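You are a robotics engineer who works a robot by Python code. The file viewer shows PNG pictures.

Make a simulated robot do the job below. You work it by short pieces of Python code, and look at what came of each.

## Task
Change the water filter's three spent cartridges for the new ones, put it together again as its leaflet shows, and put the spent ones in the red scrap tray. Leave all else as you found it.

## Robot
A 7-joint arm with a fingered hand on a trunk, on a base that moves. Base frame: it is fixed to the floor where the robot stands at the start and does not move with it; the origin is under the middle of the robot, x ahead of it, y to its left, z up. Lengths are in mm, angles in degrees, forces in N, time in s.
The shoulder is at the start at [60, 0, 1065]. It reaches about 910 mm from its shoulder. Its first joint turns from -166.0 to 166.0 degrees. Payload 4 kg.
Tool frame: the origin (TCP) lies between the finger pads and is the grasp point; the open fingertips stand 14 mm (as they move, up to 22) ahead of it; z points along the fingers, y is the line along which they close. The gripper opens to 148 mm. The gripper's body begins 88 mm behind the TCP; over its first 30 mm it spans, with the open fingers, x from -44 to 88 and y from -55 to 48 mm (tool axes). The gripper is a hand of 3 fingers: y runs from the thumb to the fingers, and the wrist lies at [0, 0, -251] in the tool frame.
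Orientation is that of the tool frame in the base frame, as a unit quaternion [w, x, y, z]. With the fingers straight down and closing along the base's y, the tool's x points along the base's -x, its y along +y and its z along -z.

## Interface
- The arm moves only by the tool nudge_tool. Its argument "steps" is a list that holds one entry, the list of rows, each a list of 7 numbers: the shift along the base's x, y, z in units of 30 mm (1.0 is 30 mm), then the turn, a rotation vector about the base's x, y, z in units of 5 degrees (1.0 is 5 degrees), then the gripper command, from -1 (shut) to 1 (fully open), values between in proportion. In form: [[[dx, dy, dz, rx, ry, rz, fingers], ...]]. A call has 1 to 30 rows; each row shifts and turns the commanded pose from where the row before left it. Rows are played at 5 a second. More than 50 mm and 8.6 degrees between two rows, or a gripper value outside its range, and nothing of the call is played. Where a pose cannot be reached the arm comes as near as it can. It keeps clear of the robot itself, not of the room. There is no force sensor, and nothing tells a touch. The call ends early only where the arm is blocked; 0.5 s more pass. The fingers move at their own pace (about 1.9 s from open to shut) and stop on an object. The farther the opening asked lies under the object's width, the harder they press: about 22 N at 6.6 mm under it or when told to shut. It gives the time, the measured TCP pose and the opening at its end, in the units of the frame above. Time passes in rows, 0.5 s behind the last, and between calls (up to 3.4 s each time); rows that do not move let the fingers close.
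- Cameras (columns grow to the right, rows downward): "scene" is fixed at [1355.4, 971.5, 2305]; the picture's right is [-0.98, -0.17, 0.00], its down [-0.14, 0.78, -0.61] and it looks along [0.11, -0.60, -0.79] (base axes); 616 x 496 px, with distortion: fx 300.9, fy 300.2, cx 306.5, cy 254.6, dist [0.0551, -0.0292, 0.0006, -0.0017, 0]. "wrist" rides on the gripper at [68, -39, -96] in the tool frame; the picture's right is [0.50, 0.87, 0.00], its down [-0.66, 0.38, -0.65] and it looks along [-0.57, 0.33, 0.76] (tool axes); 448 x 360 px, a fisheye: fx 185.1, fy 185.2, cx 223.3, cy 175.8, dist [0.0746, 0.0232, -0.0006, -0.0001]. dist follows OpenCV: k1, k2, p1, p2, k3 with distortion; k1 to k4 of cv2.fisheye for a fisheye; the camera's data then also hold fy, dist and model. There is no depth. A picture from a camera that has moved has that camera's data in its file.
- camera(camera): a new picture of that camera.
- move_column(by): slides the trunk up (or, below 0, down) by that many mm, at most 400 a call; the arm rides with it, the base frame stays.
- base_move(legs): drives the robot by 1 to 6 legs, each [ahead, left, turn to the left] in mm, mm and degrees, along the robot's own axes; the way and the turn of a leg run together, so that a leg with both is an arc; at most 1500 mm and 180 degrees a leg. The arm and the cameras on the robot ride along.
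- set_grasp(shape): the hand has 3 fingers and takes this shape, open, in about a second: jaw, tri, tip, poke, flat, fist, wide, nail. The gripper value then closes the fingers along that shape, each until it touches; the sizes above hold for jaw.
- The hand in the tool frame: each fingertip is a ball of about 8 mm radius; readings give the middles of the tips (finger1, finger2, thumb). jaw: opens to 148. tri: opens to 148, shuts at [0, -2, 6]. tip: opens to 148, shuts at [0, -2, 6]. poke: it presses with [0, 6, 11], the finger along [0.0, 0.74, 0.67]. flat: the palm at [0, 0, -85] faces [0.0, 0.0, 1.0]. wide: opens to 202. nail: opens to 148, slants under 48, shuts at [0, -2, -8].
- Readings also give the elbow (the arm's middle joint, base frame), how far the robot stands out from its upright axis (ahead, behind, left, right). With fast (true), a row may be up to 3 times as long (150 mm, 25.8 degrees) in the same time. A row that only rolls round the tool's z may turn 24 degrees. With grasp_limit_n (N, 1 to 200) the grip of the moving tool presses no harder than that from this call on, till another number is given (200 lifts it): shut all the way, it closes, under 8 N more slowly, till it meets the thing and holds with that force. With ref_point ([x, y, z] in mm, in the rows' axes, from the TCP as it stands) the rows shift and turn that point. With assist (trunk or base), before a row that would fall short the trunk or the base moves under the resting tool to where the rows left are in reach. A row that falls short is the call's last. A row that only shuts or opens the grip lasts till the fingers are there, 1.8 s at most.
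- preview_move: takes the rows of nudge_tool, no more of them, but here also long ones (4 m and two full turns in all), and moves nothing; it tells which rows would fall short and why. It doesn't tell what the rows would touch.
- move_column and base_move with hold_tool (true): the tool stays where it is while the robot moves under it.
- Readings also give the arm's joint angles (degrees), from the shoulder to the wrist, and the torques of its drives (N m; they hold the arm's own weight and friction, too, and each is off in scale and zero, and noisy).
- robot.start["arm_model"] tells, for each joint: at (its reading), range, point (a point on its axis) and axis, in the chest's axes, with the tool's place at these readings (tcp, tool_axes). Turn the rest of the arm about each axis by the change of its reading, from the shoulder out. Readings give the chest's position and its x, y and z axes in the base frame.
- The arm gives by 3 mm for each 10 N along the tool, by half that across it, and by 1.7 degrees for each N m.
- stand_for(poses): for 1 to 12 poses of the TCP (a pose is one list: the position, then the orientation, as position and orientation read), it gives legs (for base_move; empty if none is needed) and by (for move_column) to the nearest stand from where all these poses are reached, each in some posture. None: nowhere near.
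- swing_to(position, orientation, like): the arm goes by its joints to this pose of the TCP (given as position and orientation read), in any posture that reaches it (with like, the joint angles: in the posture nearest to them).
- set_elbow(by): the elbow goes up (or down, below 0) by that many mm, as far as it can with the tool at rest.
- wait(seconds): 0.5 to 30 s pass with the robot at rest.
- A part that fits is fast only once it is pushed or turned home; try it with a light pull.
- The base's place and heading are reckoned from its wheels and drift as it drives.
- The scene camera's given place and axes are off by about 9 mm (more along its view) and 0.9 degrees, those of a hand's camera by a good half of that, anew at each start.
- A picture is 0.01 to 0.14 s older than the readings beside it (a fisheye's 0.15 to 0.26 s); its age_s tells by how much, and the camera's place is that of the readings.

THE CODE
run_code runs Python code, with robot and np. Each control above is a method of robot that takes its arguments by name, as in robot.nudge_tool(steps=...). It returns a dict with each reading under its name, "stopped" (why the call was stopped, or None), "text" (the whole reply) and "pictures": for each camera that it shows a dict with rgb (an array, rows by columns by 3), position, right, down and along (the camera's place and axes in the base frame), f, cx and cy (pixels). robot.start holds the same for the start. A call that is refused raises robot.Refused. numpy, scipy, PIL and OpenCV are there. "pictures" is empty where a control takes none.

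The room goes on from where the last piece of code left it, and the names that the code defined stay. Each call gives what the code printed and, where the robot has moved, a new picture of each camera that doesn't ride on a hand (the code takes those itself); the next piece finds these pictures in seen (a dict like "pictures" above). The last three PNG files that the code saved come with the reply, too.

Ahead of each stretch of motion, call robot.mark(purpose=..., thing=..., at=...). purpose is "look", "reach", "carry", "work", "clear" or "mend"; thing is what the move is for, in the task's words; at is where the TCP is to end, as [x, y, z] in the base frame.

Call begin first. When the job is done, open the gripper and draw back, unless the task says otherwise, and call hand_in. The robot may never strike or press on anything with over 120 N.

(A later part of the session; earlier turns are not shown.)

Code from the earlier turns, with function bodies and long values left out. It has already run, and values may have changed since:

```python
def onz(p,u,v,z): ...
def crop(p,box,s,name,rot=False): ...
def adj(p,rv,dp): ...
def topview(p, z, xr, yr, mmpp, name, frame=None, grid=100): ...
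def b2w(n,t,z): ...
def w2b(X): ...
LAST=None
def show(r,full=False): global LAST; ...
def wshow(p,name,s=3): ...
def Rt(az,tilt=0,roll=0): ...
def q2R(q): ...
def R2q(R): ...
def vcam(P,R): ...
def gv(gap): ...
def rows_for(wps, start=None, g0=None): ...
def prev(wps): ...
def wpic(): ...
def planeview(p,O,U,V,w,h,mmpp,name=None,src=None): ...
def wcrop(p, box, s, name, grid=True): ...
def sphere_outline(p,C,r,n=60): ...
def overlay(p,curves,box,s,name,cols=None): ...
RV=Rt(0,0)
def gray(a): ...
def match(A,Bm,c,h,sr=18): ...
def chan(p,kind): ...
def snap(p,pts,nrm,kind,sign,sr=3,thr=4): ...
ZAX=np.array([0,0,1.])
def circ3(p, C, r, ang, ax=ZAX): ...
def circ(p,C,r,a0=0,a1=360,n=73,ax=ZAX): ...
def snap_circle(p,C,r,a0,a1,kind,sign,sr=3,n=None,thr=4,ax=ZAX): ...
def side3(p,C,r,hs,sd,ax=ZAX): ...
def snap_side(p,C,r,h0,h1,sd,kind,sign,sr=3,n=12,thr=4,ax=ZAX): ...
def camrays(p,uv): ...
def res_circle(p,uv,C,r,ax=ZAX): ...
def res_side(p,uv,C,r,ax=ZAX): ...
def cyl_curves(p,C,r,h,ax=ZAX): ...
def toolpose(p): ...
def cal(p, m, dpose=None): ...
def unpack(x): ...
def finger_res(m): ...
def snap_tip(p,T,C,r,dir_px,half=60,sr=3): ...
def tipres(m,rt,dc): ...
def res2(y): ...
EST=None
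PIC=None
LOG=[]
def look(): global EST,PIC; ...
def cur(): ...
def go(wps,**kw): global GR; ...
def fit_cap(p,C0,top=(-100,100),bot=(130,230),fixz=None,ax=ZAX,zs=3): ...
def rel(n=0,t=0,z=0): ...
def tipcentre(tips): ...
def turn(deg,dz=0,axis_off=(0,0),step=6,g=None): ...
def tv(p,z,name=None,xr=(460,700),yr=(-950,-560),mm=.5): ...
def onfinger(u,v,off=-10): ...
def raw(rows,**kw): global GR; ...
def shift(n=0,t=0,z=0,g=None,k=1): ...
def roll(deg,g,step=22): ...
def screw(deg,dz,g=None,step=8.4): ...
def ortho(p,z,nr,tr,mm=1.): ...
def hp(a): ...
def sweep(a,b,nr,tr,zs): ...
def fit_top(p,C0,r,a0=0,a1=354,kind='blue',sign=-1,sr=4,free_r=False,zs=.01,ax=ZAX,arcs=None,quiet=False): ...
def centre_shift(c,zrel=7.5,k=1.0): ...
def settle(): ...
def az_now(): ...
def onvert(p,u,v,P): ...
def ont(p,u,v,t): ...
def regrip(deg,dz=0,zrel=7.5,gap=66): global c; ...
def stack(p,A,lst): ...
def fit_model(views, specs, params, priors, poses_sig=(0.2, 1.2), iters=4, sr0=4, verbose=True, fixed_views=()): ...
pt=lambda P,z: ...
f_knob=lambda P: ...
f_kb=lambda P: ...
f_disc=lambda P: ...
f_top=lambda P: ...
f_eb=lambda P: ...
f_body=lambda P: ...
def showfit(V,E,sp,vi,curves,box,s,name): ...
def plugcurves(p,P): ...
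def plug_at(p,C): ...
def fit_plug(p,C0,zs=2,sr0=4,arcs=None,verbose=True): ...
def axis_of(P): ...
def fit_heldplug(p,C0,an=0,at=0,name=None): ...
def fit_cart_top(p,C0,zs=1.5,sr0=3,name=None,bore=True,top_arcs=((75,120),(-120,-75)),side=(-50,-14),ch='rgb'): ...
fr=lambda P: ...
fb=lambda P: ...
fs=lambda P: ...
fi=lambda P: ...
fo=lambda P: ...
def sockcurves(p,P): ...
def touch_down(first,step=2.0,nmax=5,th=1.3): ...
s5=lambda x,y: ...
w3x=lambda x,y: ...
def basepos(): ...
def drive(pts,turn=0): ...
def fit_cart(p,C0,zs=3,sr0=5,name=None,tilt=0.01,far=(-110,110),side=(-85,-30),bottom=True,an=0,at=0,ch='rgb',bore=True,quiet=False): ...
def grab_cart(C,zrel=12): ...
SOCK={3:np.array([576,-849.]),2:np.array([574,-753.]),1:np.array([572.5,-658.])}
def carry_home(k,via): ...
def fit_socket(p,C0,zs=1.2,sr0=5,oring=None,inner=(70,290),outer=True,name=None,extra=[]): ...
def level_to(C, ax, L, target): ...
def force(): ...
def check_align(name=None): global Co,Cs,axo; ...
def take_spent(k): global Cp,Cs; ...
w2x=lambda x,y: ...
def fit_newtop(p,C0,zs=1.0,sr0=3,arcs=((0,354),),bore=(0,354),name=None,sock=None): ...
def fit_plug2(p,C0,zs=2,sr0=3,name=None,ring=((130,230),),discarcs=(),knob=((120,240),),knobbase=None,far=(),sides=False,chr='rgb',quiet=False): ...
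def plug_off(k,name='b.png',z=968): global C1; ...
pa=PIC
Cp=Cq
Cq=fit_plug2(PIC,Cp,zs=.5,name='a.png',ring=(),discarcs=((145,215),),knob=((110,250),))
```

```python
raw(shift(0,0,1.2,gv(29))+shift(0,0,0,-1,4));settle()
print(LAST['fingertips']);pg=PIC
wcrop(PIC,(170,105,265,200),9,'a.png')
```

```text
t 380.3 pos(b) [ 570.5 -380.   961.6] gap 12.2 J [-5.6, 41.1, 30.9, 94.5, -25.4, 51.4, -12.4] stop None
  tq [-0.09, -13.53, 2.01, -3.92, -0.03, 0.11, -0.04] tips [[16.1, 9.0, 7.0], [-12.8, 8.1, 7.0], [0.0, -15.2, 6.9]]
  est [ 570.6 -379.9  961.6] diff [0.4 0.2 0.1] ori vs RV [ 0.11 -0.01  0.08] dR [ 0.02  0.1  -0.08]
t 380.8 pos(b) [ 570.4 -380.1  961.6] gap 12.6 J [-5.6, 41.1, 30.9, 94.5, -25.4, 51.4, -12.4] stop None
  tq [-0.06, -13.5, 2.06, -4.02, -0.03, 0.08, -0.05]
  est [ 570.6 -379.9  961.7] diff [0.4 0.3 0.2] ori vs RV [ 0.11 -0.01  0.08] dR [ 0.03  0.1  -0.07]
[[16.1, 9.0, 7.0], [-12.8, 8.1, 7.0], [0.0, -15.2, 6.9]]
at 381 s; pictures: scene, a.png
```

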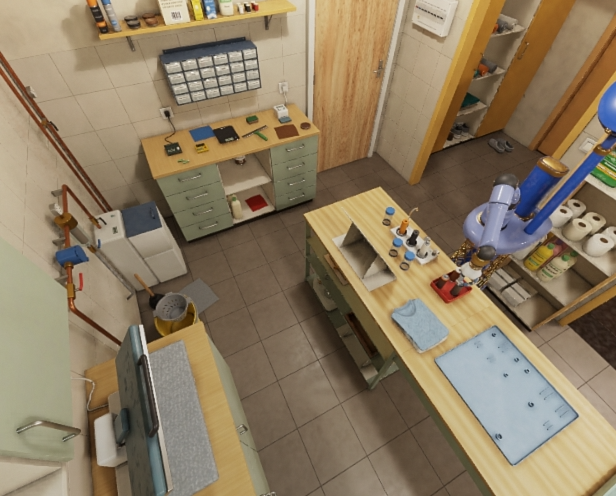

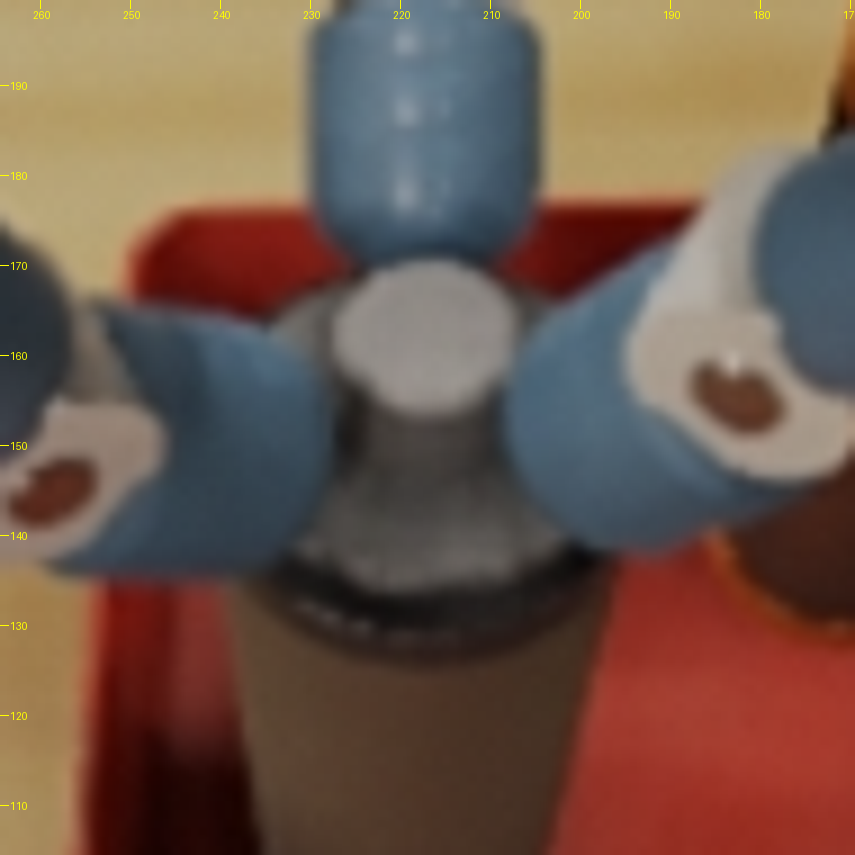

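```python
robot.mark(purpose="carry",thing="top plug to the new black cartridge",at=list(map(float,b2w(578.7,-750.5,989))))
rows=[]
for dz in (1,1.5,3,5,7,8): rows+=shift(0,0,dz,-1)
raw(rows);settle()
print(LAST['fingertips'])
wcrop(PIC,(170,105,265,200),9,'a.png')
Cg=fit_plug2(PIC,PIC['tcp']+b2w(-1,0,-18),zs=.02,ring=(),discarcs=(),knob=((110,250),));
Cg1=fit_plug2(LOG[226],LOG[226]['tcp']+b2w(-1,0,-16.8),zs=.02,ring=(),discarcs=(),knob=((110,250),));print(w2b(LOG[226]['tcp']))
```

```text
t 382.4 pos(b) [ 569.2 -380.   986.6] gap 12.7 J [-5.0, 38.7, 31.9, 93.9, -23.9, 54.4, -13.3] stop None
  tq [-0.37, -13.94, 2.34, -5.25, 0.01, 0.11, -0.05] tips [[16.1, 9.0, 7.0], [-12.8, 8.1, 7.0], [0.0, -15.2, 6.9]]
  est [ 568.9 -380.   986.1] diff [-0.6 -0.  -1. ] ori vs RV [0.01 0.06 0.05] dR [ 0.02  0.12 -0.14]
t 382.9 pos(b) [ 569.3 -380.1  986.2] gap 12.7 J [-5.0, 38.7, 31.9, 93.9, -23.9, 54.4, -13.3] stop None
  tq [-0.19, -14.25, 2.46, -5.02, -0.01, 0.05, -0.04]
  est [ 569.  -380.1  985.7] diff [-0.6 -0.  -0.9] ori vs RV [-0.    0.08  0.04] dR [-0.    0.16 -0.15]
[[16.1, 9.0, 7.0], [-12.8, 8.1, 7.0], [0.0, -15.2, 6.9]]
plug [ 568.8 -379.6  967.7] rel [ -0.3   0.5 -18. ] [23]
plug [ 516.5 -447.4  967.9] rel [ -1.1  -0.  -16.8] [23]
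[ 517.53863819 -447.33458951  984.71348989]
at 383 s; pictures: scene, a.png
```

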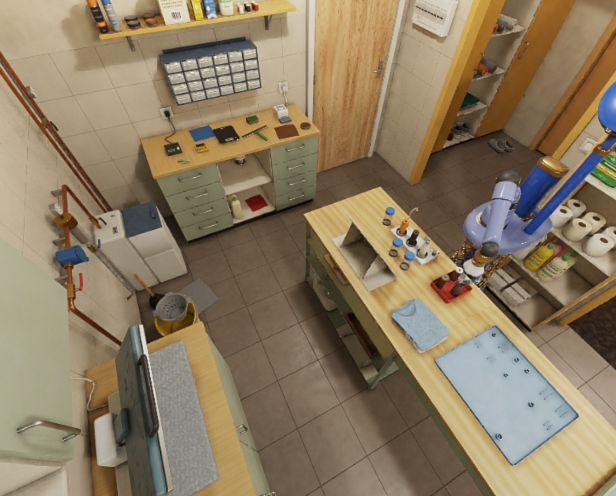

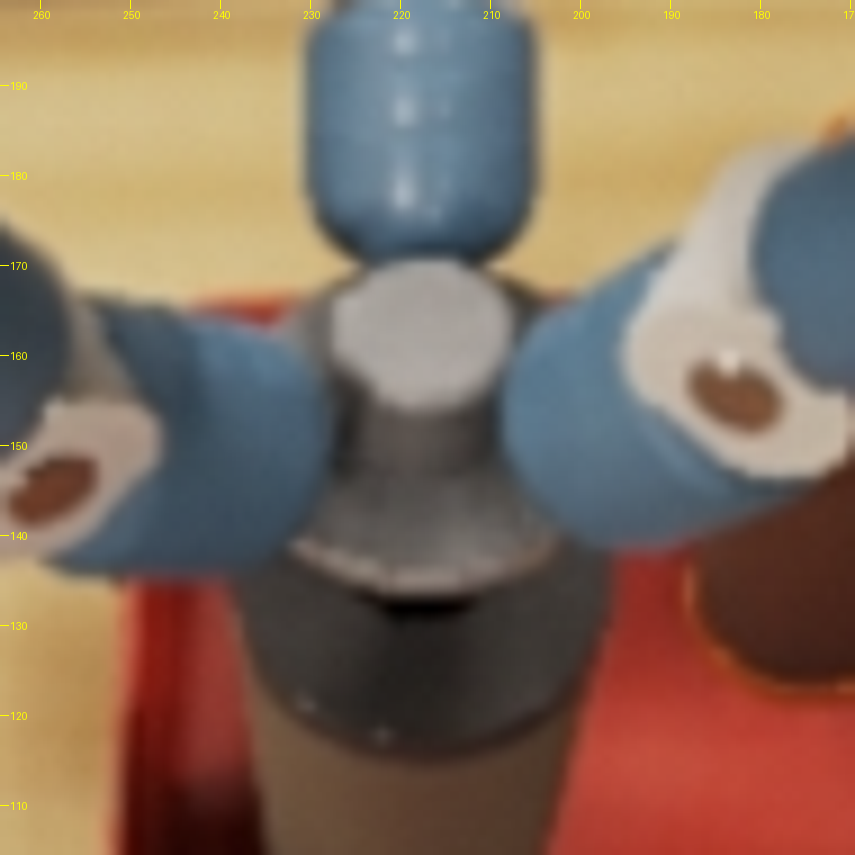

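```python
RELP=b2w(-.3,.5,-18)
SOCK[2]=np.array([578.7,-751.0]);SOCK[3]=np.array([581.0,-846.0])
C1=b2w(578.7,-750.6,968)
tgt=C1+ZAX*3.05-RELP
go([(b2w(571,-450,1015),RV,-1,20),(b2w(576,-620,1026),RV,-1,36),(tgt+b2w(0,22,35),RV,-1,30),(tgt+b2w(0,-1.5,27),RV,-1,12)]);settle()
C1=fit_newtop(PIC,C1,zs=.3,arcs=((95,265),),bore=(135,225),name='b.png')
Cs=fit_socket(PIC,b2w(*SOCK[2],877.4),sr0=3,name='a.png')
print(w2b(C1+ZAX*3.05-EST[0]-RELP))
```

```text
t 386.5 pos(b) [ 579.2 -752.3 1015.8] gap 12.7 J [40.4, 30.3, 29.5, 100.5, -17.8, 54.0, -62.3] stop None
  tq [-0.34, -12.83, 1.74, -5.29, -0.05, 0.12, -0.04] tips [[15.4, 9.4, 7.5], [-12.8, 8.1, 7.0], [0.0, -15.2, 6.9]]
  est [ 579.3 -752.6 1015.8] diff [ 0.1 -0.6 -0. ] ori vs RV [0.1  0.13 0.08] dR [ 0.07  0.08 -0.07]
t 387.0 pos(b) [ 579.3 -752.  1016.1] gap 12.7 J [40.3, 30.3, 29.5, 100.6, -17.9, 54.0, -62.2] stop None
  tq [-0.2, -13.35, 1.78, -5.15, 0.0, 0.04, -0.03]
  est [ 579.3 -752.3 1016. ] diff [ 0.  -0.6 -0.1] ori vs RV [0.04 0.08 0.08] dR [ 0.08  0.15 -0.07]
new top [ 577.8 -749.8  968. ] rel [ -1.5   2.5 -48. ] bore r 5.55 [26, 15]
socket [ 578.9 -750.7  878.4] rel [  -0.4    1.6 -137.7] [36, 6, 6, 10]
[ -1.23568611   1.96396235 -26.99760914]
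at 387 s; pictures: scene, b.png, a.png
```

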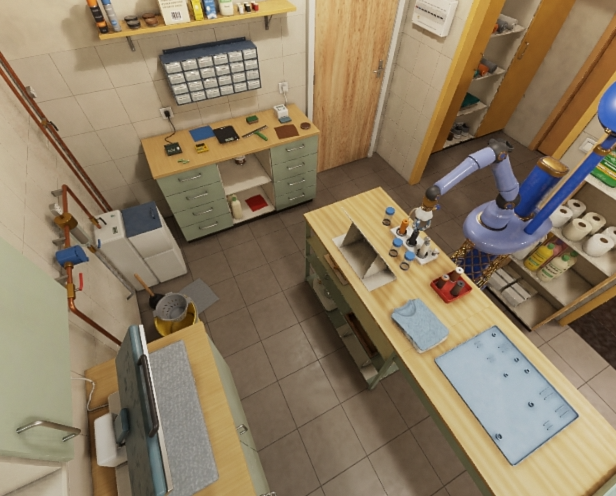

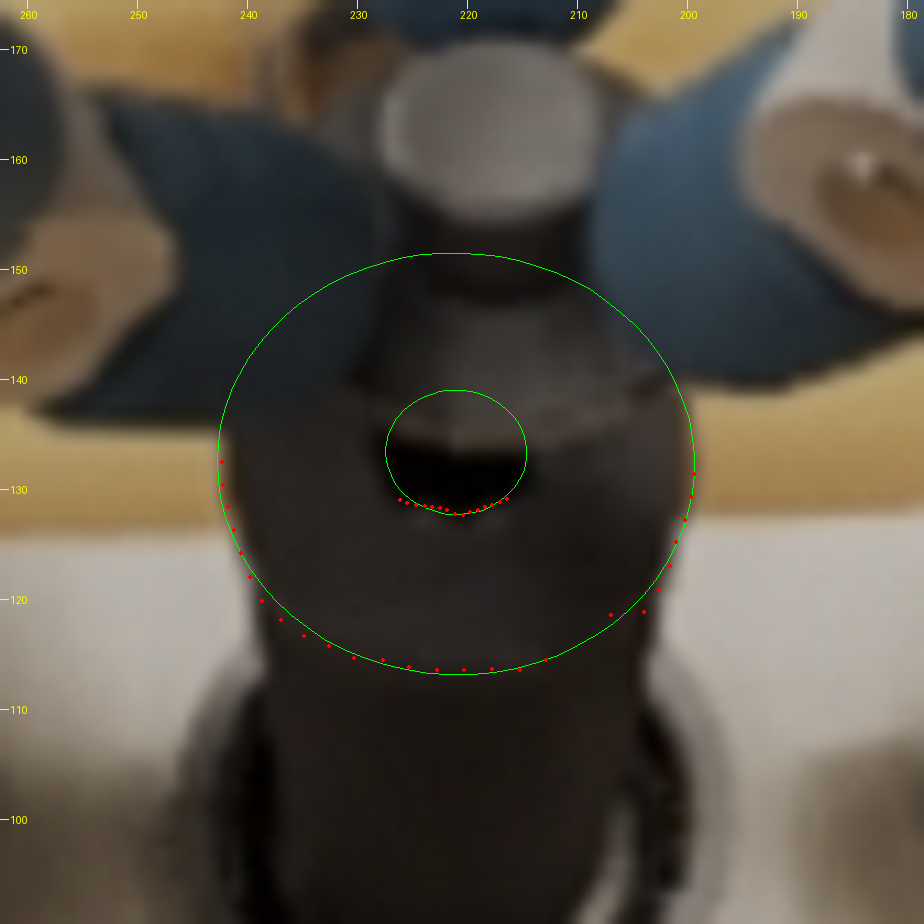

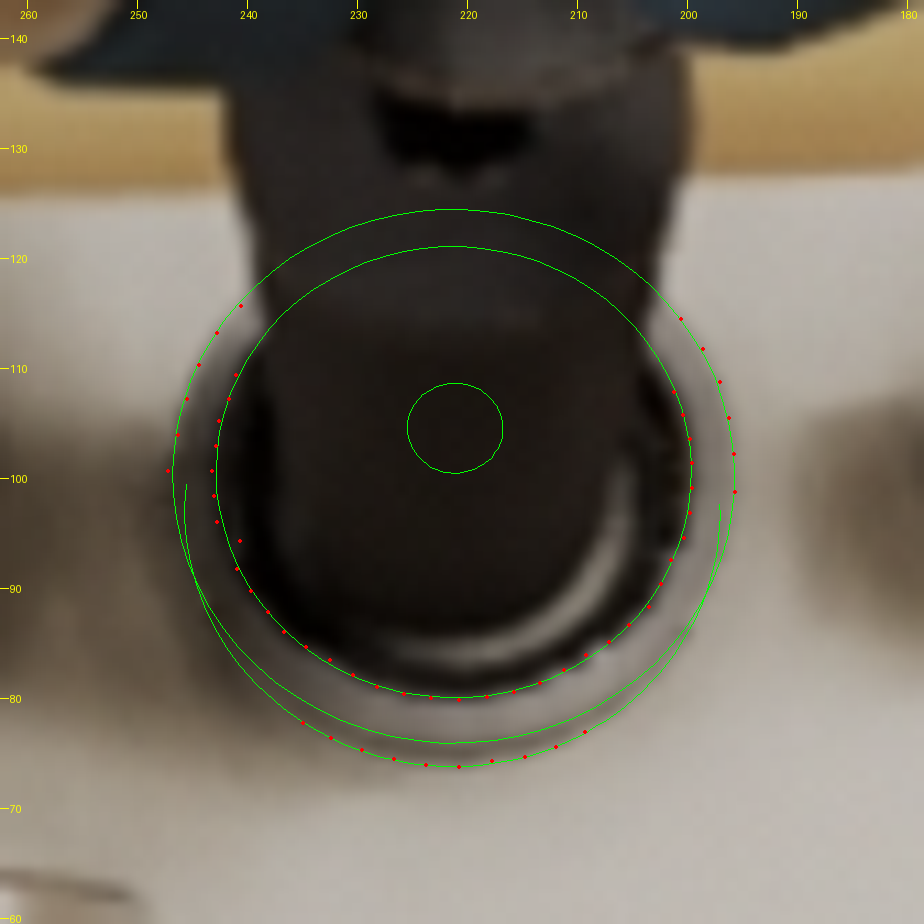

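```python
T0=LAST['joint torques']
def plug_off(k,name='b.png',z=968,arcs=((135,225),(88,108),(252,272))):
    global C1
    C1=fit_newtop(PIC,b2w(*w2b(C1)[:2],z),zs=.3,arcs=arcs,bore=None,name=name,sr0=2.5)
    Cs=fit_socket(PIC,b2w(*SOCK[k],877.4),sr0=3)
    d=w2b(C1+ZAX*3.05-EST[0]-RELP);print('plug offset',d.round(2),'by socket',w2b(Cs+b2w(.7,.9,0)-EST[0]-RELP)[:2].round(2),'F',force());return d
raw(shift(-.3,1.3,-7)+shift(0,0,-8,None,2));settle();d=plug_off(2,arcs=((135,225),(98,112),(248,262)))
```

```text
t 387.8 pos(b) [ 578.4 -750.5 1000.4] gap 12.7 J [39.7, 31.4, 28.8, 101.7, -18.7, 51.7, -61.4] stop None
  tq [-0.22, -13.22, 1.76, -5.19, -0.05, 0.01, -0.03] tips [[15.4, 9.4, 7.5], [-12.8, 8.1, 7.0], [0.0, -15.2, 6.9]]
  est [ 578.8 -751.  1000.2] diff [ 0.9 -1.  -0.4] ori vs RV [0.01 0.09 0.09] dR [ 0.02  0.18 -0.05]
t 388.3 pos(b) [ 578.3 -750.6 1000.6] gap 12.7 J [39.7, 31.4, 28.8, 101.7, -18.7, 51.7, -61.5] stop None
  tq [-0.2, -13.23, 1.86, -5.02, -0.04, 0.07, -0.03]
  est [ 578.7 -751.1 1000.4] diff [ 0.8 -1.1 -0.3] ori vs RV [0.   0.08 0.09] dR [ 0.    0.16 -0.05]
new top [ 578.8 -750.2  968. ] rel [  0.    0.9 -32.4] bore r 6.0 [15, 0, 4]
socket [ 579.3 -751.1  878.1] rel [   0.5    0.  -122.4] [36, 6, 6, 10]
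plug offset [  0.33   0.38 -11.39] by socket [1.53 0.4 ] F 0.4
at 388 s; pictures: scene, b.png
```

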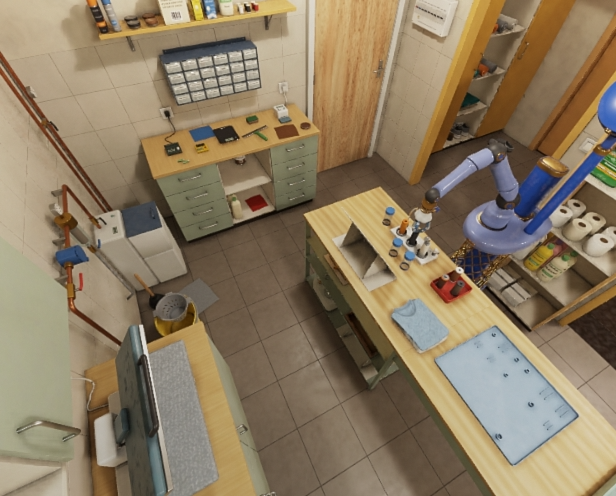

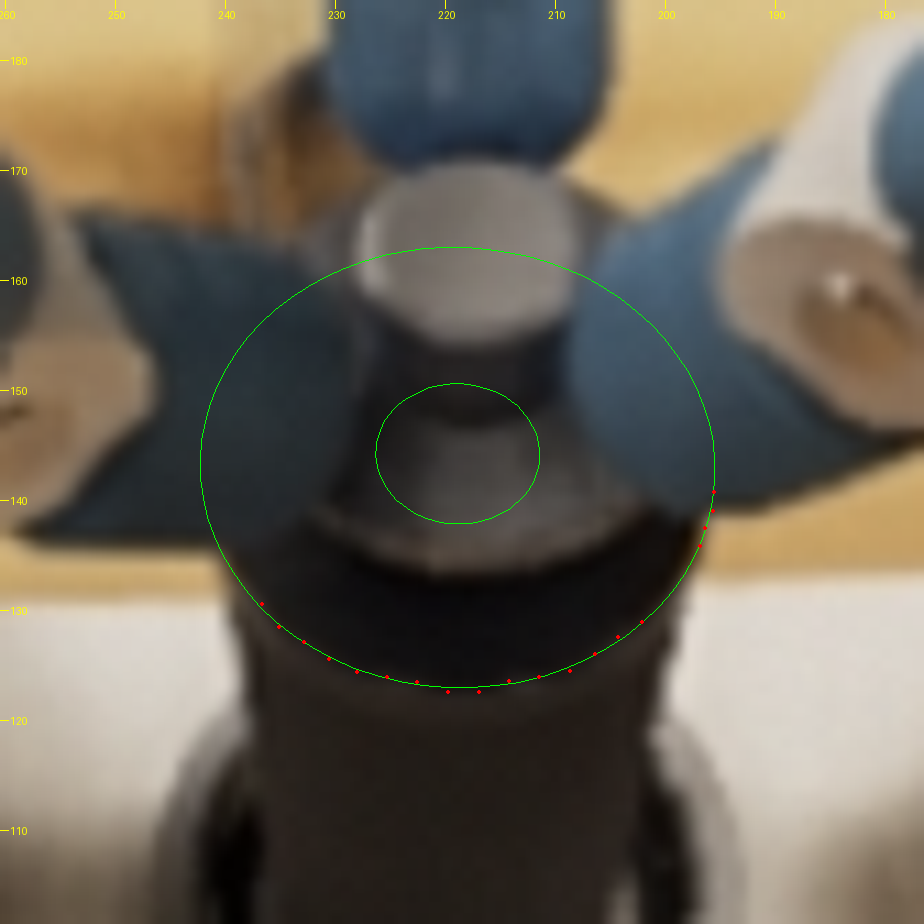

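```python
raw(shift(.4,.2,-2)+shift(0,0,-6,None,3)+shift());print('F',force())
if force()<2:
    raw(shift(0,0,-4.6,None,2)+shift());print('F',force())
    for k in range(3):
        if force()>4: break
        raw(shift(0,0,-1.3)+shift());print('F',force())
settle();print('F',force());wcrop(PIC,(170,105,265,200),9,'c.png')
```

```text
t 389.4 pos(b) [ 578.9 -750.6  993. ] gap 12.7 J [39.3, 32.4, 28.4, 101.7, -19.2, 50.8, -61.1] stop None
  tq [-0.1, -13.33, 1.73, -4.88, -0.04, -0.03, -0.05] tips [[15.1, 9.5, 7.0], [-12.8, 8.1, 7.0], [0.0, -15.2, 6.9]]
  est [ 579.5 -751.   992.7] diff [ 1.2 -0.8 -0.6] ori vs RV [-0.    0.07  0.08] dR [-0.    0.15 -0.07]
F 0.5
t 390.1 pos(b) [ 579.2 -752.   991.4] gap 12.7 J [39.2, 32.8, 28.3, 101.6, -19.4, 50.5, -61.0] stop None
  tq [-0.4, -11.87, 1.2, -4.65, -0.18, -0.17, -0.02] tips [[15.1, 9.5, 7.0], [-12.8, 8.1, 7.0], [0.0, -15.2, 6.9]]
  est [ 580.1 -751.7  990.9] diff [ 1.9  0.6 -1.1] ori vs RV [0.03 0.06 0.08] dR [ 0.06  0.12 -0.07]
F 2.2
t 390.7 pos(b) [ 578.8 -752.   991.2] gap 12.7 J [39.3, 32.9, 28.3, 101.6, -19.3, 50.5, -61.1] stop None
  tq [0.6, -11.7, 1.07, -3.79, -0.26, -0.23, -0.04] tips [[15.1, 9.5, 7.0], [-12.8, 8.1, 7.0], [0.0, -15.2, 6.9]]
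  est [ 579.4 -751.5  990.8] diff [ 1.2  1.  -0.8] ori vs RV [ 0.13 -0.    0.13] dR [0.06 0.12 0.03]
F 4.0
t 391.2 pos(b) [ 579.1 -750.9  990.5] gap 12.8 J [39.3, 32.9, 28.3, 101.7, -19.2, 50.3, -61.1] stop None
  tq [0.71, -9.55, 0.69, -3.25, -0.29, -0.2, -0.06] tips [[15.1, 9.5, 7.0], [-12.8, 8.1, 7.0], [0.0, -15.2, 6.9]]
  est [ 578.5 -751.3  989.6] diff [-1.2 -0.9 -1.7] ori vs RV [ 0.2  -0.05  0.06] dR [ 0.01  0.15 -0.11]
F 6.9
t 391.7 pos(b) [ 579.1 -750.9  990.5] gap 12.8 J [39.3, 32.9, 28.3, 101.7, -19.2, 50.3, -61.1] stop None
  tq [0.17, -9.68, 0.49, -3.24, -0.37, -0.3, -0.03]
  est [ 578.5 -751.3  989.6] diff [-1.2 -0.9 -1.8] ori vs RV [0.25 0.01 0.06] dR [-0.    0.07 -0.12]
F 6.8
at 392 s; pictures: scene, c.png
```

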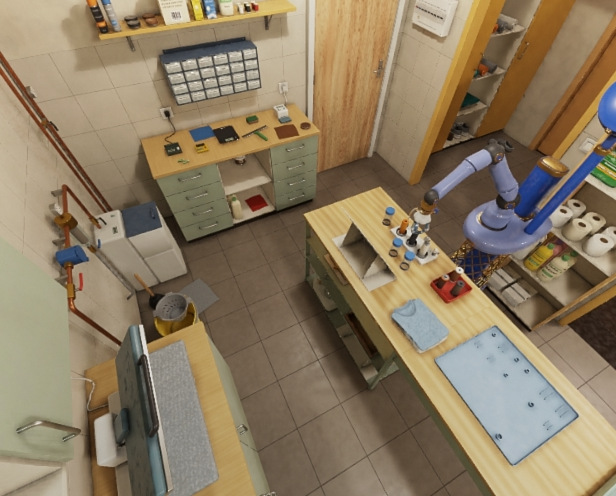

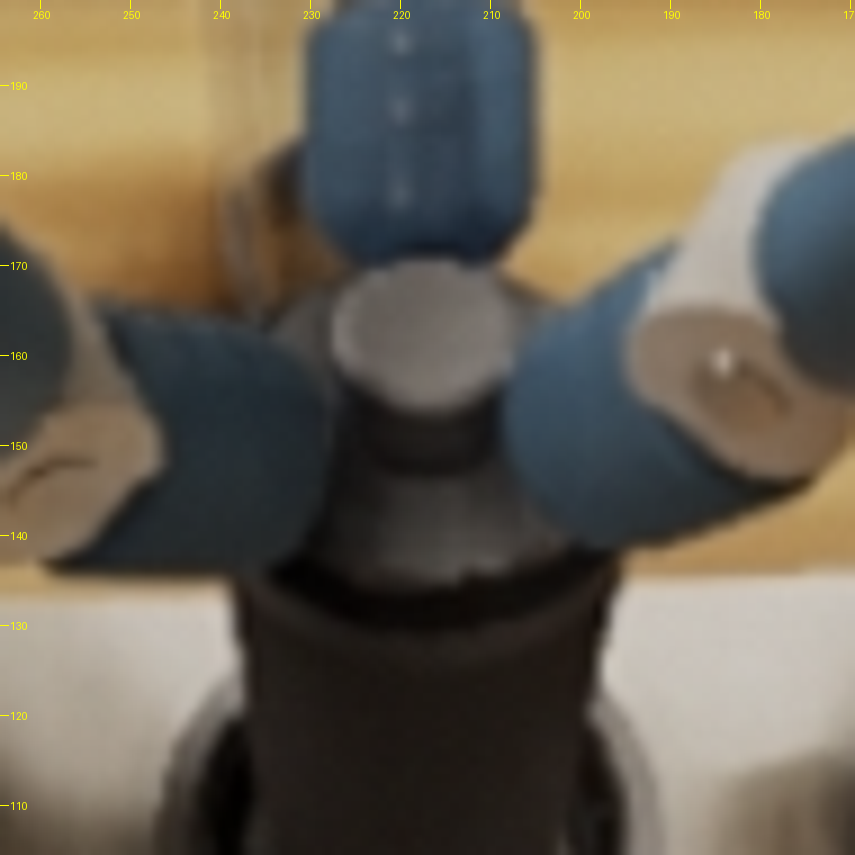

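```python
robot.mark(purpose="clear",thing="top plug on the new black cartridge",at=list(map(float,rel(0,0,30))))
raw(shift(0,0,3,gv(29))+shift(0,0,1.5,gv(29))+shift(0,0,28,gv(29),2)+shift())
pa=PIC;wcrop(pa,(170,70,265,175),9,'c.png');wshow(pa,'b.png',3)
```

```text
t 394.6 pos(b) [ 578.6 -751.  1017.9] gap 0.0 J [39.9, 30.1, 29.2, 100.5, -17.6, 54.1, -62.2] stop None
  tq [-0.35, -13.07, 1.7, -5.11, -0.05, 0.07, -0.04] tips [[7.1, 4.7, 7.1], [-5.8, 4.3, 7.5], [-0.2, -6.6, 6.7]]
  est [ 579.1 -750.8 1017.6] diff [ 0.9  0.4 -0.6] ori vs RV [0.01 0.07 0.06] dR [0.03 0.14 0.11]
at 395 s; pictures: scene, c.png, b.png
```

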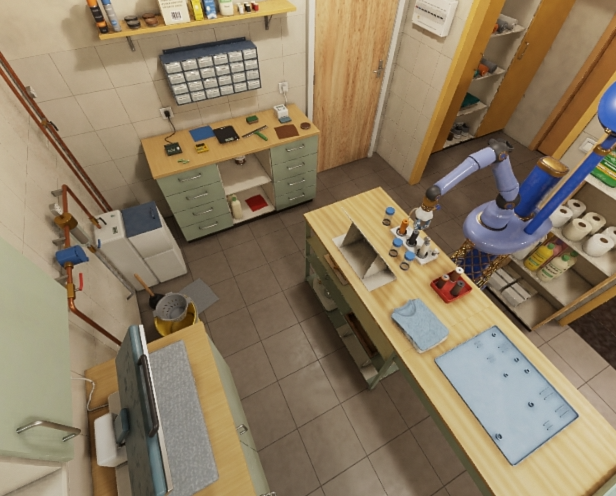

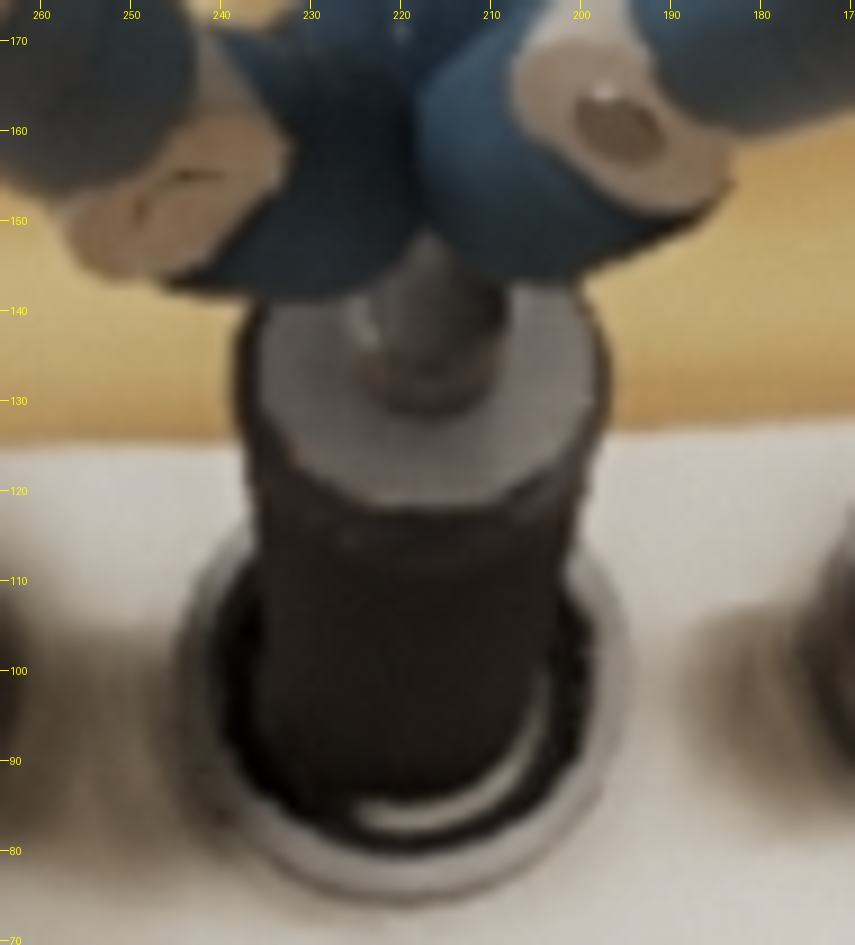

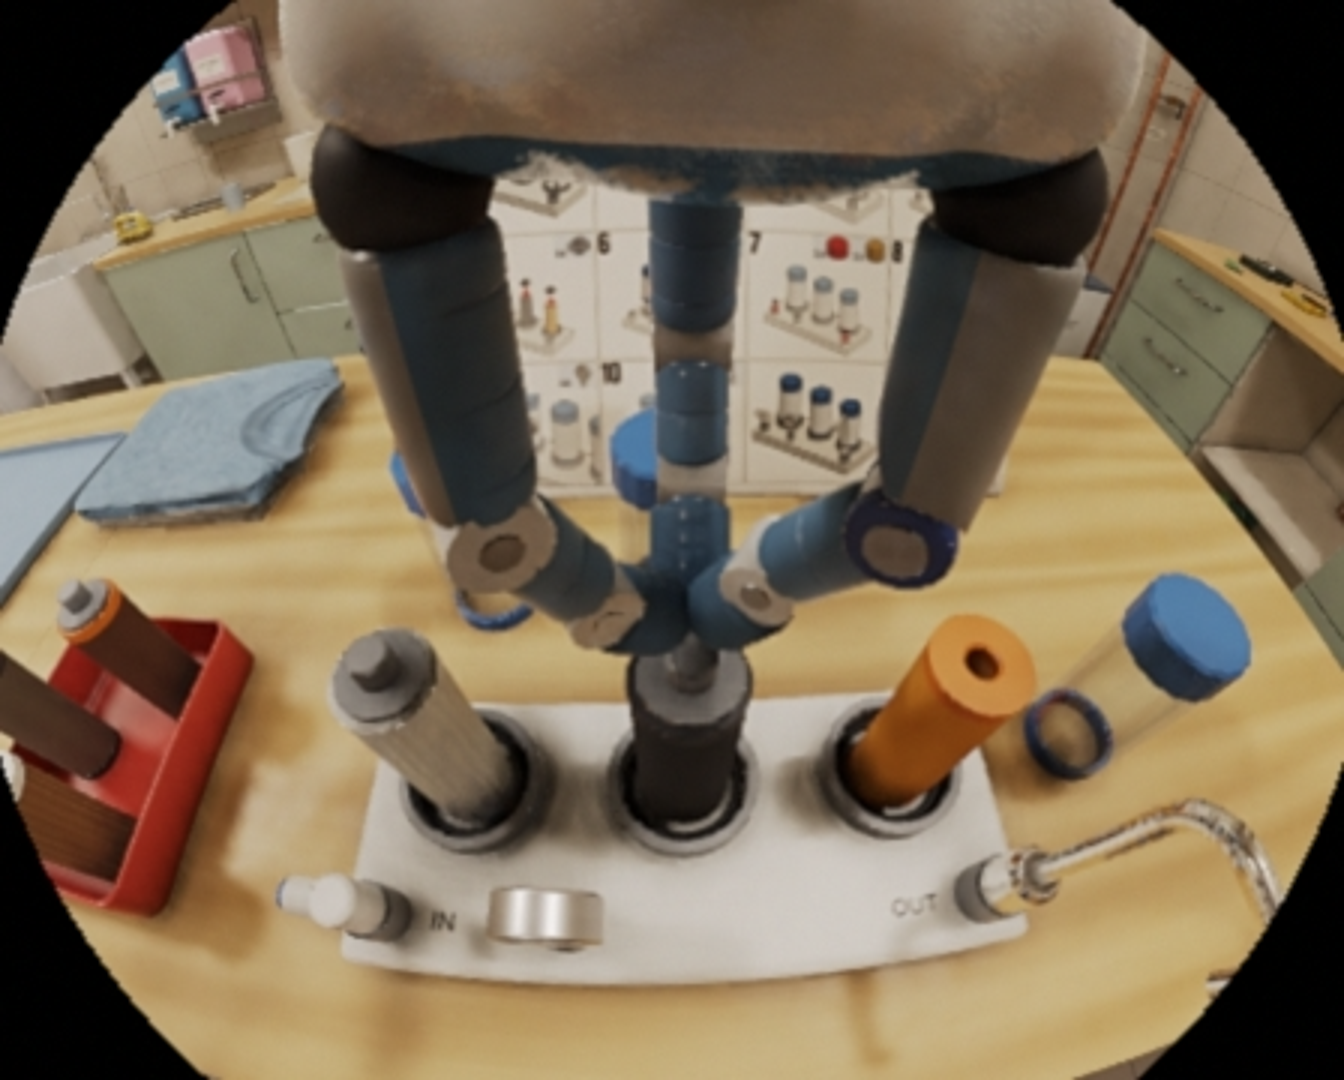

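```python
Cp=b2w(614.5,-446.5,943)
print(w2b(onz(pa,*w3x(73,592),953.8)))
robot.mark(purpose="reach",thing="top plug on the spent orange cartridge",at=list(map(float,Cp+ZAX*17.5)))
go([(b2w(598,-590,1016),RV,gv(29),33),(b2w(612,-470,998),RV,gv(29),32),(b2w(614.5,-446,984),RV,gv(29),14)]);settle()
Cq=fit_plug2(PIC,Cp,zs=.05,name='a.png',ring=((130,230),),far=(),discarcs=(),knob=((110,250),));wshow(PIC,'b.png',2)
```

```text
[ 612.4389584  -454.31532158  953.8       ]
t 397.3 pos(b) [ 615.6 -447.8  985.2] gap 27.5 J [1.8, 40.5, 29.7, 89.8, -22.9, 55.9, -23.7] stop None
  tq [0.12, -15.44, 2.65, -4.79, 0.08, -0.04, -0.07] tips [[19.3, 10.9, 6.7], [-19.1, 11.3, 5.3], [-0.6, -22.0, 6.3]]
  est [ 615.5 -447.4  984.9] diff [-0.1  0.8 -0.7] ori vs RV [-0.11  0.09  0.02] dR [-0.02  0.06  0.04]
t 397.8 pos(b) [ 615.5 -447.8  985.3] gap 27.5 J [1.9, 40.5, 29.8, 89.9, -22.9, 55.8, -23.8] stop None
  tq [-0.04, -15.24, 2.37, -5.0, 0.0, 0.04, -0.04]
  est [ 615.5 -447.4  985. ] diff [-0.1  0.7 -0.6] ori vs RV [-0.02  0.05  0.03] dR [-0.05  0.11  0.05]
plug [ 616.2 -446.1  943. ] rel [  0.7   1.3 -42. ] [16, 23]
at 398 s; pictures: scene, a.png, b.png
```

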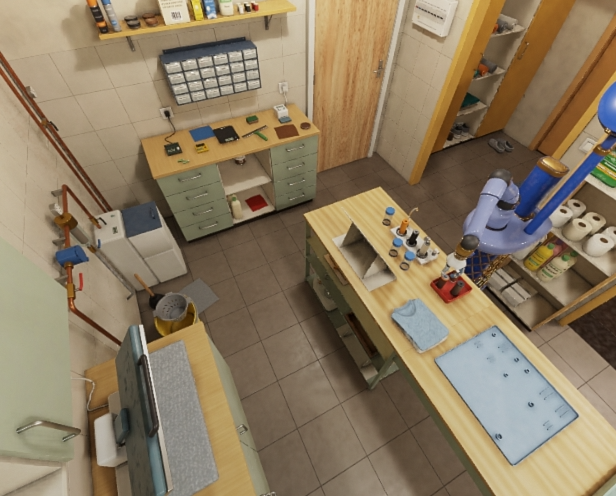

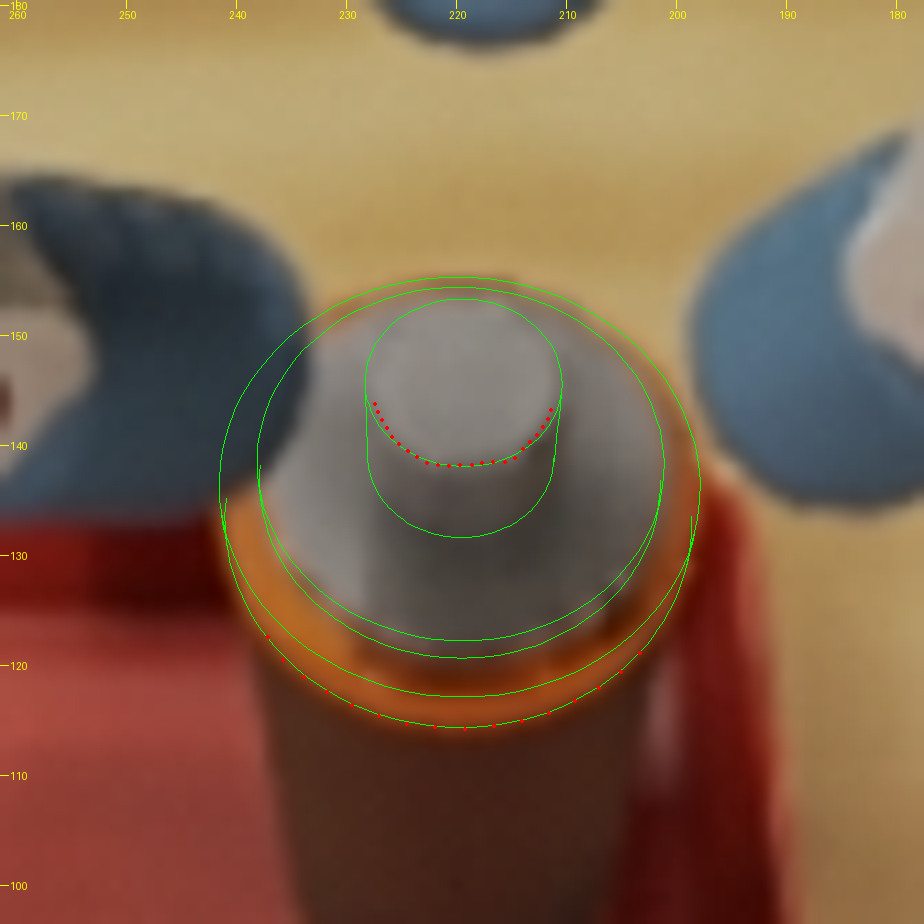

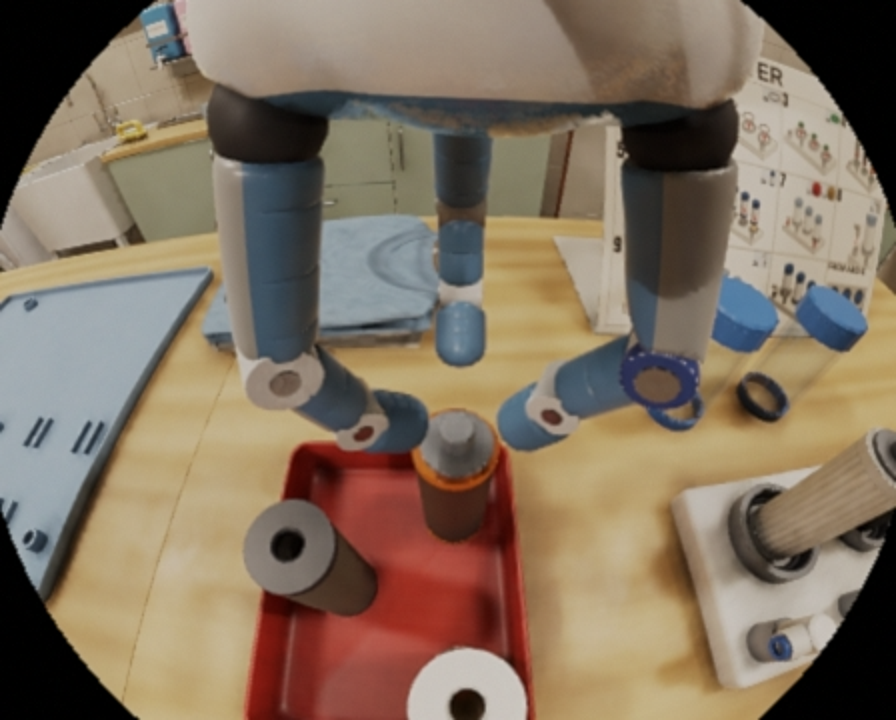

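```python
Cp=Cq
raw(shift(1.3,.4,-10,None,1)+shift(0,0,-14.2,None,3));settle()
Cq=fit_plug2(PIC,Cp,zs=.05,name='a.png',ring=((145,215),),knob=((110,250),))
```

```text
t 398.9 pos(b) [ 615.3 -446.4  959.9] gap 27.5 J [1.1, 42.8, 28.6, 90.6, -24.0, 52.9, -22.9] stop None
  tq [-0.03, -15.43, 2.05, -4.78, -0.08, -0.01, 0.0] tips [[19.3, 10.9, 6.7], [-19.1, 11.3, 5.3], [-0.6, -22.0, 6.3]]
  est [ 615.6 -446.   959.2] diff [ 0.5  0.8 -1.5] ori vs RV [-0.05  0.13  0.04] dR [ 0.09  0.13 -0.15]
t 399.4 pos(b) [ 615.4 -446.7  960. ] gap 27.5 J [1.1, 42.8, 28.6, 90.7, -24.0, 52.8, -22.9] stop None
  tq [-0.22, -15.56, 2.32, -4.91, 0.0, 0.05, -0.03]
  est [ 615.7 -446.3  959.2] diff [ 0.5  0.8 -1.5] ori vs RV [-0.    0.07 -0.02] dR [-0.    0.15 -0.04]
plug [ 615.1 -445.7  943. ] rel [ -0.6   0.6 -16.3] [11, 23]
at 399 s; pictures: scene, a.png
```

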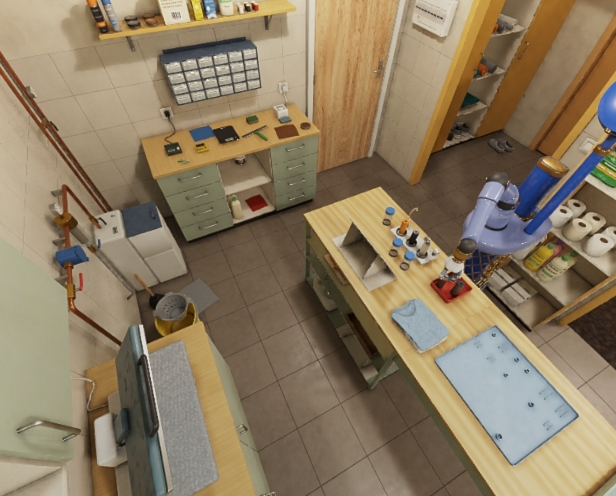

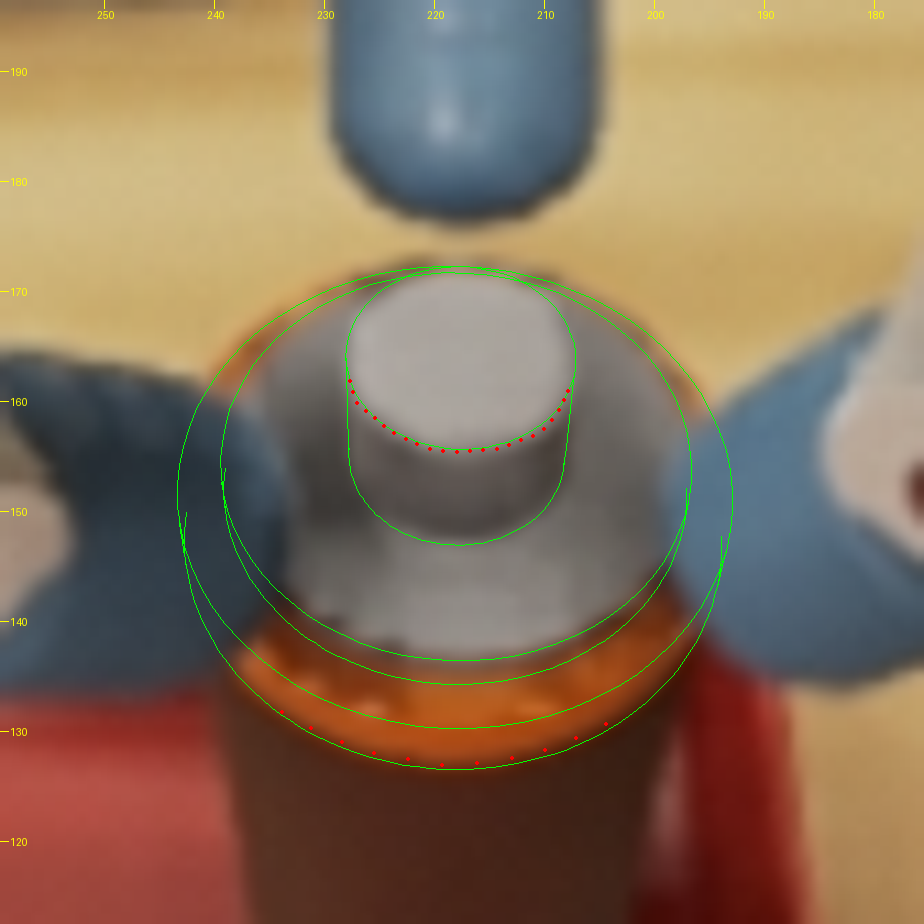

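```python
raw(shift(0,0,.5,-1)+shift(0,0,0,-1,4));pg=PIC
print(LAST['fingertips'],LAST['finger_gap']);zg=w2b(EST[0])[2]
wcrop(PIC,(170,105,265,200),9,'a.png')
if LAST['finger_gap']<21:
    robot.mark(purpose="carry",thing="top plug to the new orange cartridge",at=list(map(float,b2w(581.5,-845.3,989))))
    rows=[]
    for dz in (1,1.5,3,5,7,8): rows+=shift(0,0,dz,-1)
    raw(rows);settle()
    wcrop(PIC,(170,105,265,200),9,'b.png')
    Cg=fit_plug2(PIC,PIC['tcp']+b2w(-1,0,-(zg-942.9)),zs=.02,ring=(),discarcs=(),knob=((110,250),))
```

```text
t 400.9 pos(b) [ 615.4 -445.1  961.6] gap 12.0 J [1.1, 42.6, 28.7, 90.6, -23.9, 53.0, -23.0] stop None
  tq [-0.17, -14.1, 2.05, -4.17, -0.03, 0.01, -0.05] tips [[16.0, 9.2, 7.4], [-13.7, 8.6, 7.4], [0.3, -14.7, 5.8]]
  est [ 615.3 -445.2  961.5] diff [-0.2 -0.1 -0.1] ori vs RV [0.11 0.01 0.01] dR [0.02 0.15 0.03]
[[16.0, 9.2, 7.4], [-13.7, 8.6, 7.4], [0.3, -14.7, 5.8]] 12.0
t 402.6 pos(b) [ 614.6 -445.8  987.8] gap 12.6 J [1.7, 40.3, 29.6, 89.7, -22.6, 56.1, -23.9] stop None
  tq [-0.61, -14.47, 2.46, -5.21, 0.02, 0.12, -0.05] tips [[16.0, 9.2, 7.4], [-13.7, 8.6, 7.4], [0.3, -14.7, 5.8]]
  est [ 615.1 -445.7  987.3] diff [ 1.   0.  -0.9] ori vs RV [0.04 0.04 0.02] dR [0.08 0.07 0.03]
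t 403.1 pos(b) [ 614.6 -445.6  987.7] gap 12.6 J [1.7, 40.4, 29.6, 89.7, -22.6, 56.1, -23.9] stop None
  tq [-0.16, -14.8, 2.32, -5.1, -0.01, 0.05, -0.02]
  est [ 615.1 -445.6  987.2] diff [ 1.   0.  -0.9] ori vs RV [0.04 0.04 0.02] dR [0.08 0.08 0.04]
plug [ 615.9 -444.7  968.6] rel [  0.8   0.9 -18.6] [23]
at 403 s; pictures: scene, a.png, b.png
```

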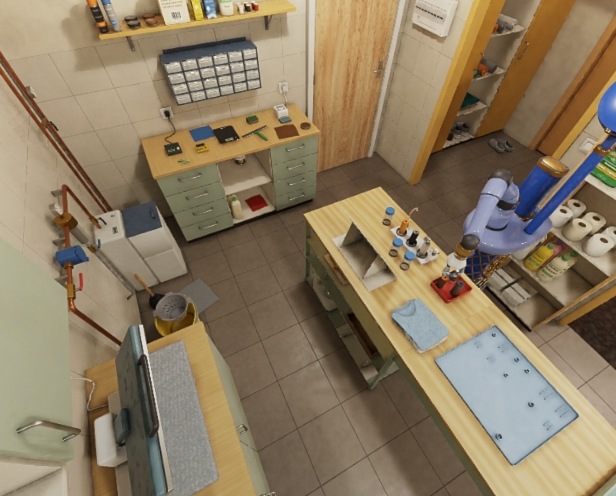

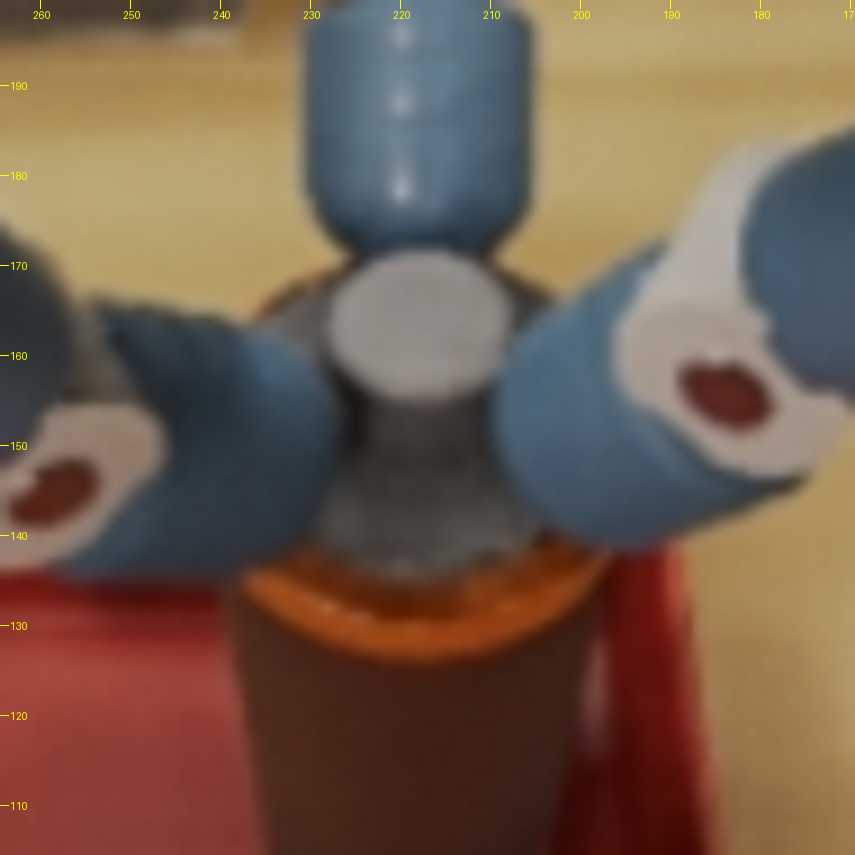

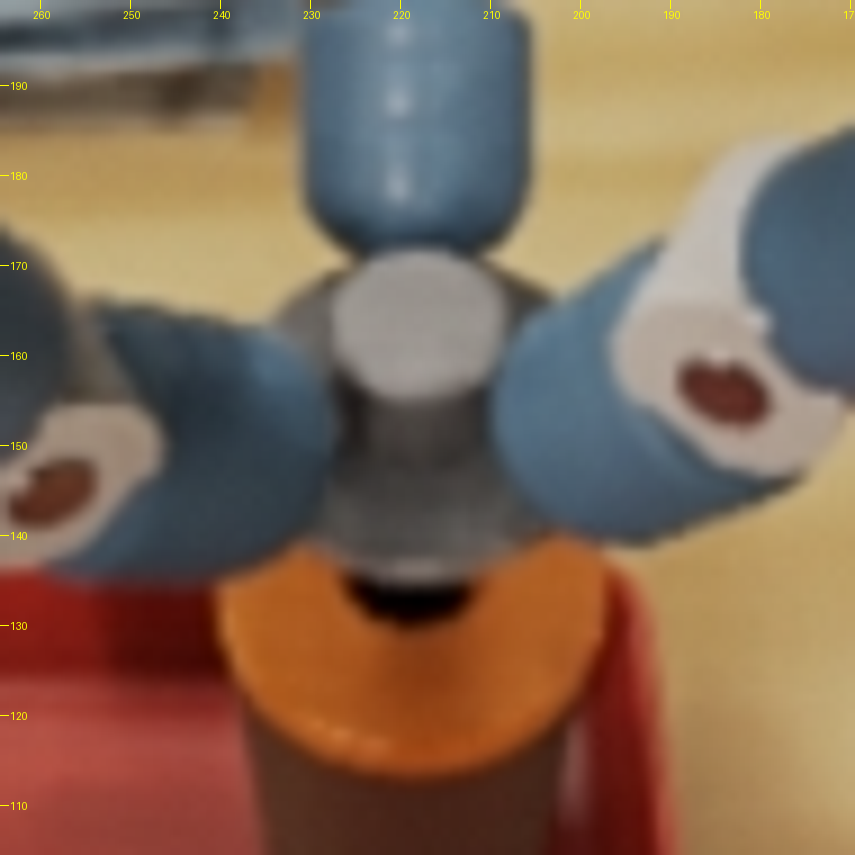

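```python
RELP=b2w(.6,.9,-18.4)
C1=b2w(581.3,-845.2,968)
tgt=C1+ZAX*3.05-RELP
go([(b2w(610,-500,1014),RV,-1,20),(b2w(598,-630,1028),RV,-1,34),(tgt+b2w(1,40,38),RV,-1,36),(tgt+b2w(0,0,27),RV,-1,14)]);settle()
C1=fit_newtop(PIC,C1,zs=.3,arcs=((95,265),),bore=(135,225),name='b.png')
Cs=fit_socket(PIC,b2w(*SOCK[3],877.4),sr0=3,name='a.png')
print(w2b(C1+ZAX*3.05-EST[0]-RELP))
```

```text
t 406.7 pos(b) [ 581.5 -845.9 1016.5] gap 12.6 J [46.9, 35.3, 26.6, 91.1, -17.8, 58.0, -73.7] stop None
  tq [-0.55, -14.67, 1.37, -5.07, -0.1, -0.01, 0.0] tips [[16.0, 9.2, 7.4], [-13.7, 8.6, 7.4], [0.3, -14.7, 5.8]]
  est [ 581.5 -846.6 1016.7] diff [ 0.1 -1.4  0.5] ori vs RV [0.08 0.13 0.07] dR [ 0.03  0.06 -0.1 ]
t 407.2 pos(b) [ 581.4 -845.8 1016.2] gap 12.6 J [46.9, 35.3, 26.6, 91.2, -17.8, 57.8, -73.6] stop None
  tq [-0.23, -14.61, 1.81, -5.3, 0.01, 0.04, -0.03]
  est [ 581.4 -846.5 1016.4] diff [ 0.1 -1.3  0.4] ori vs RV [0.01 0.07 0.01] dR [0.03 0.13 0.01]
new top [ 580.3 -845.2  968. ] rel [ -1.1   1.3 -48.4] bore r 6.11 [28, 15]
socket [ 581.4 -845.9  878.1] rel [  -0.     0.6 -138.3] [36, 6, 6, 10]
[ -1.69102017   0.40495973 -26.96969684]
at 407 s; pictures: scene, b.png, a.png
```

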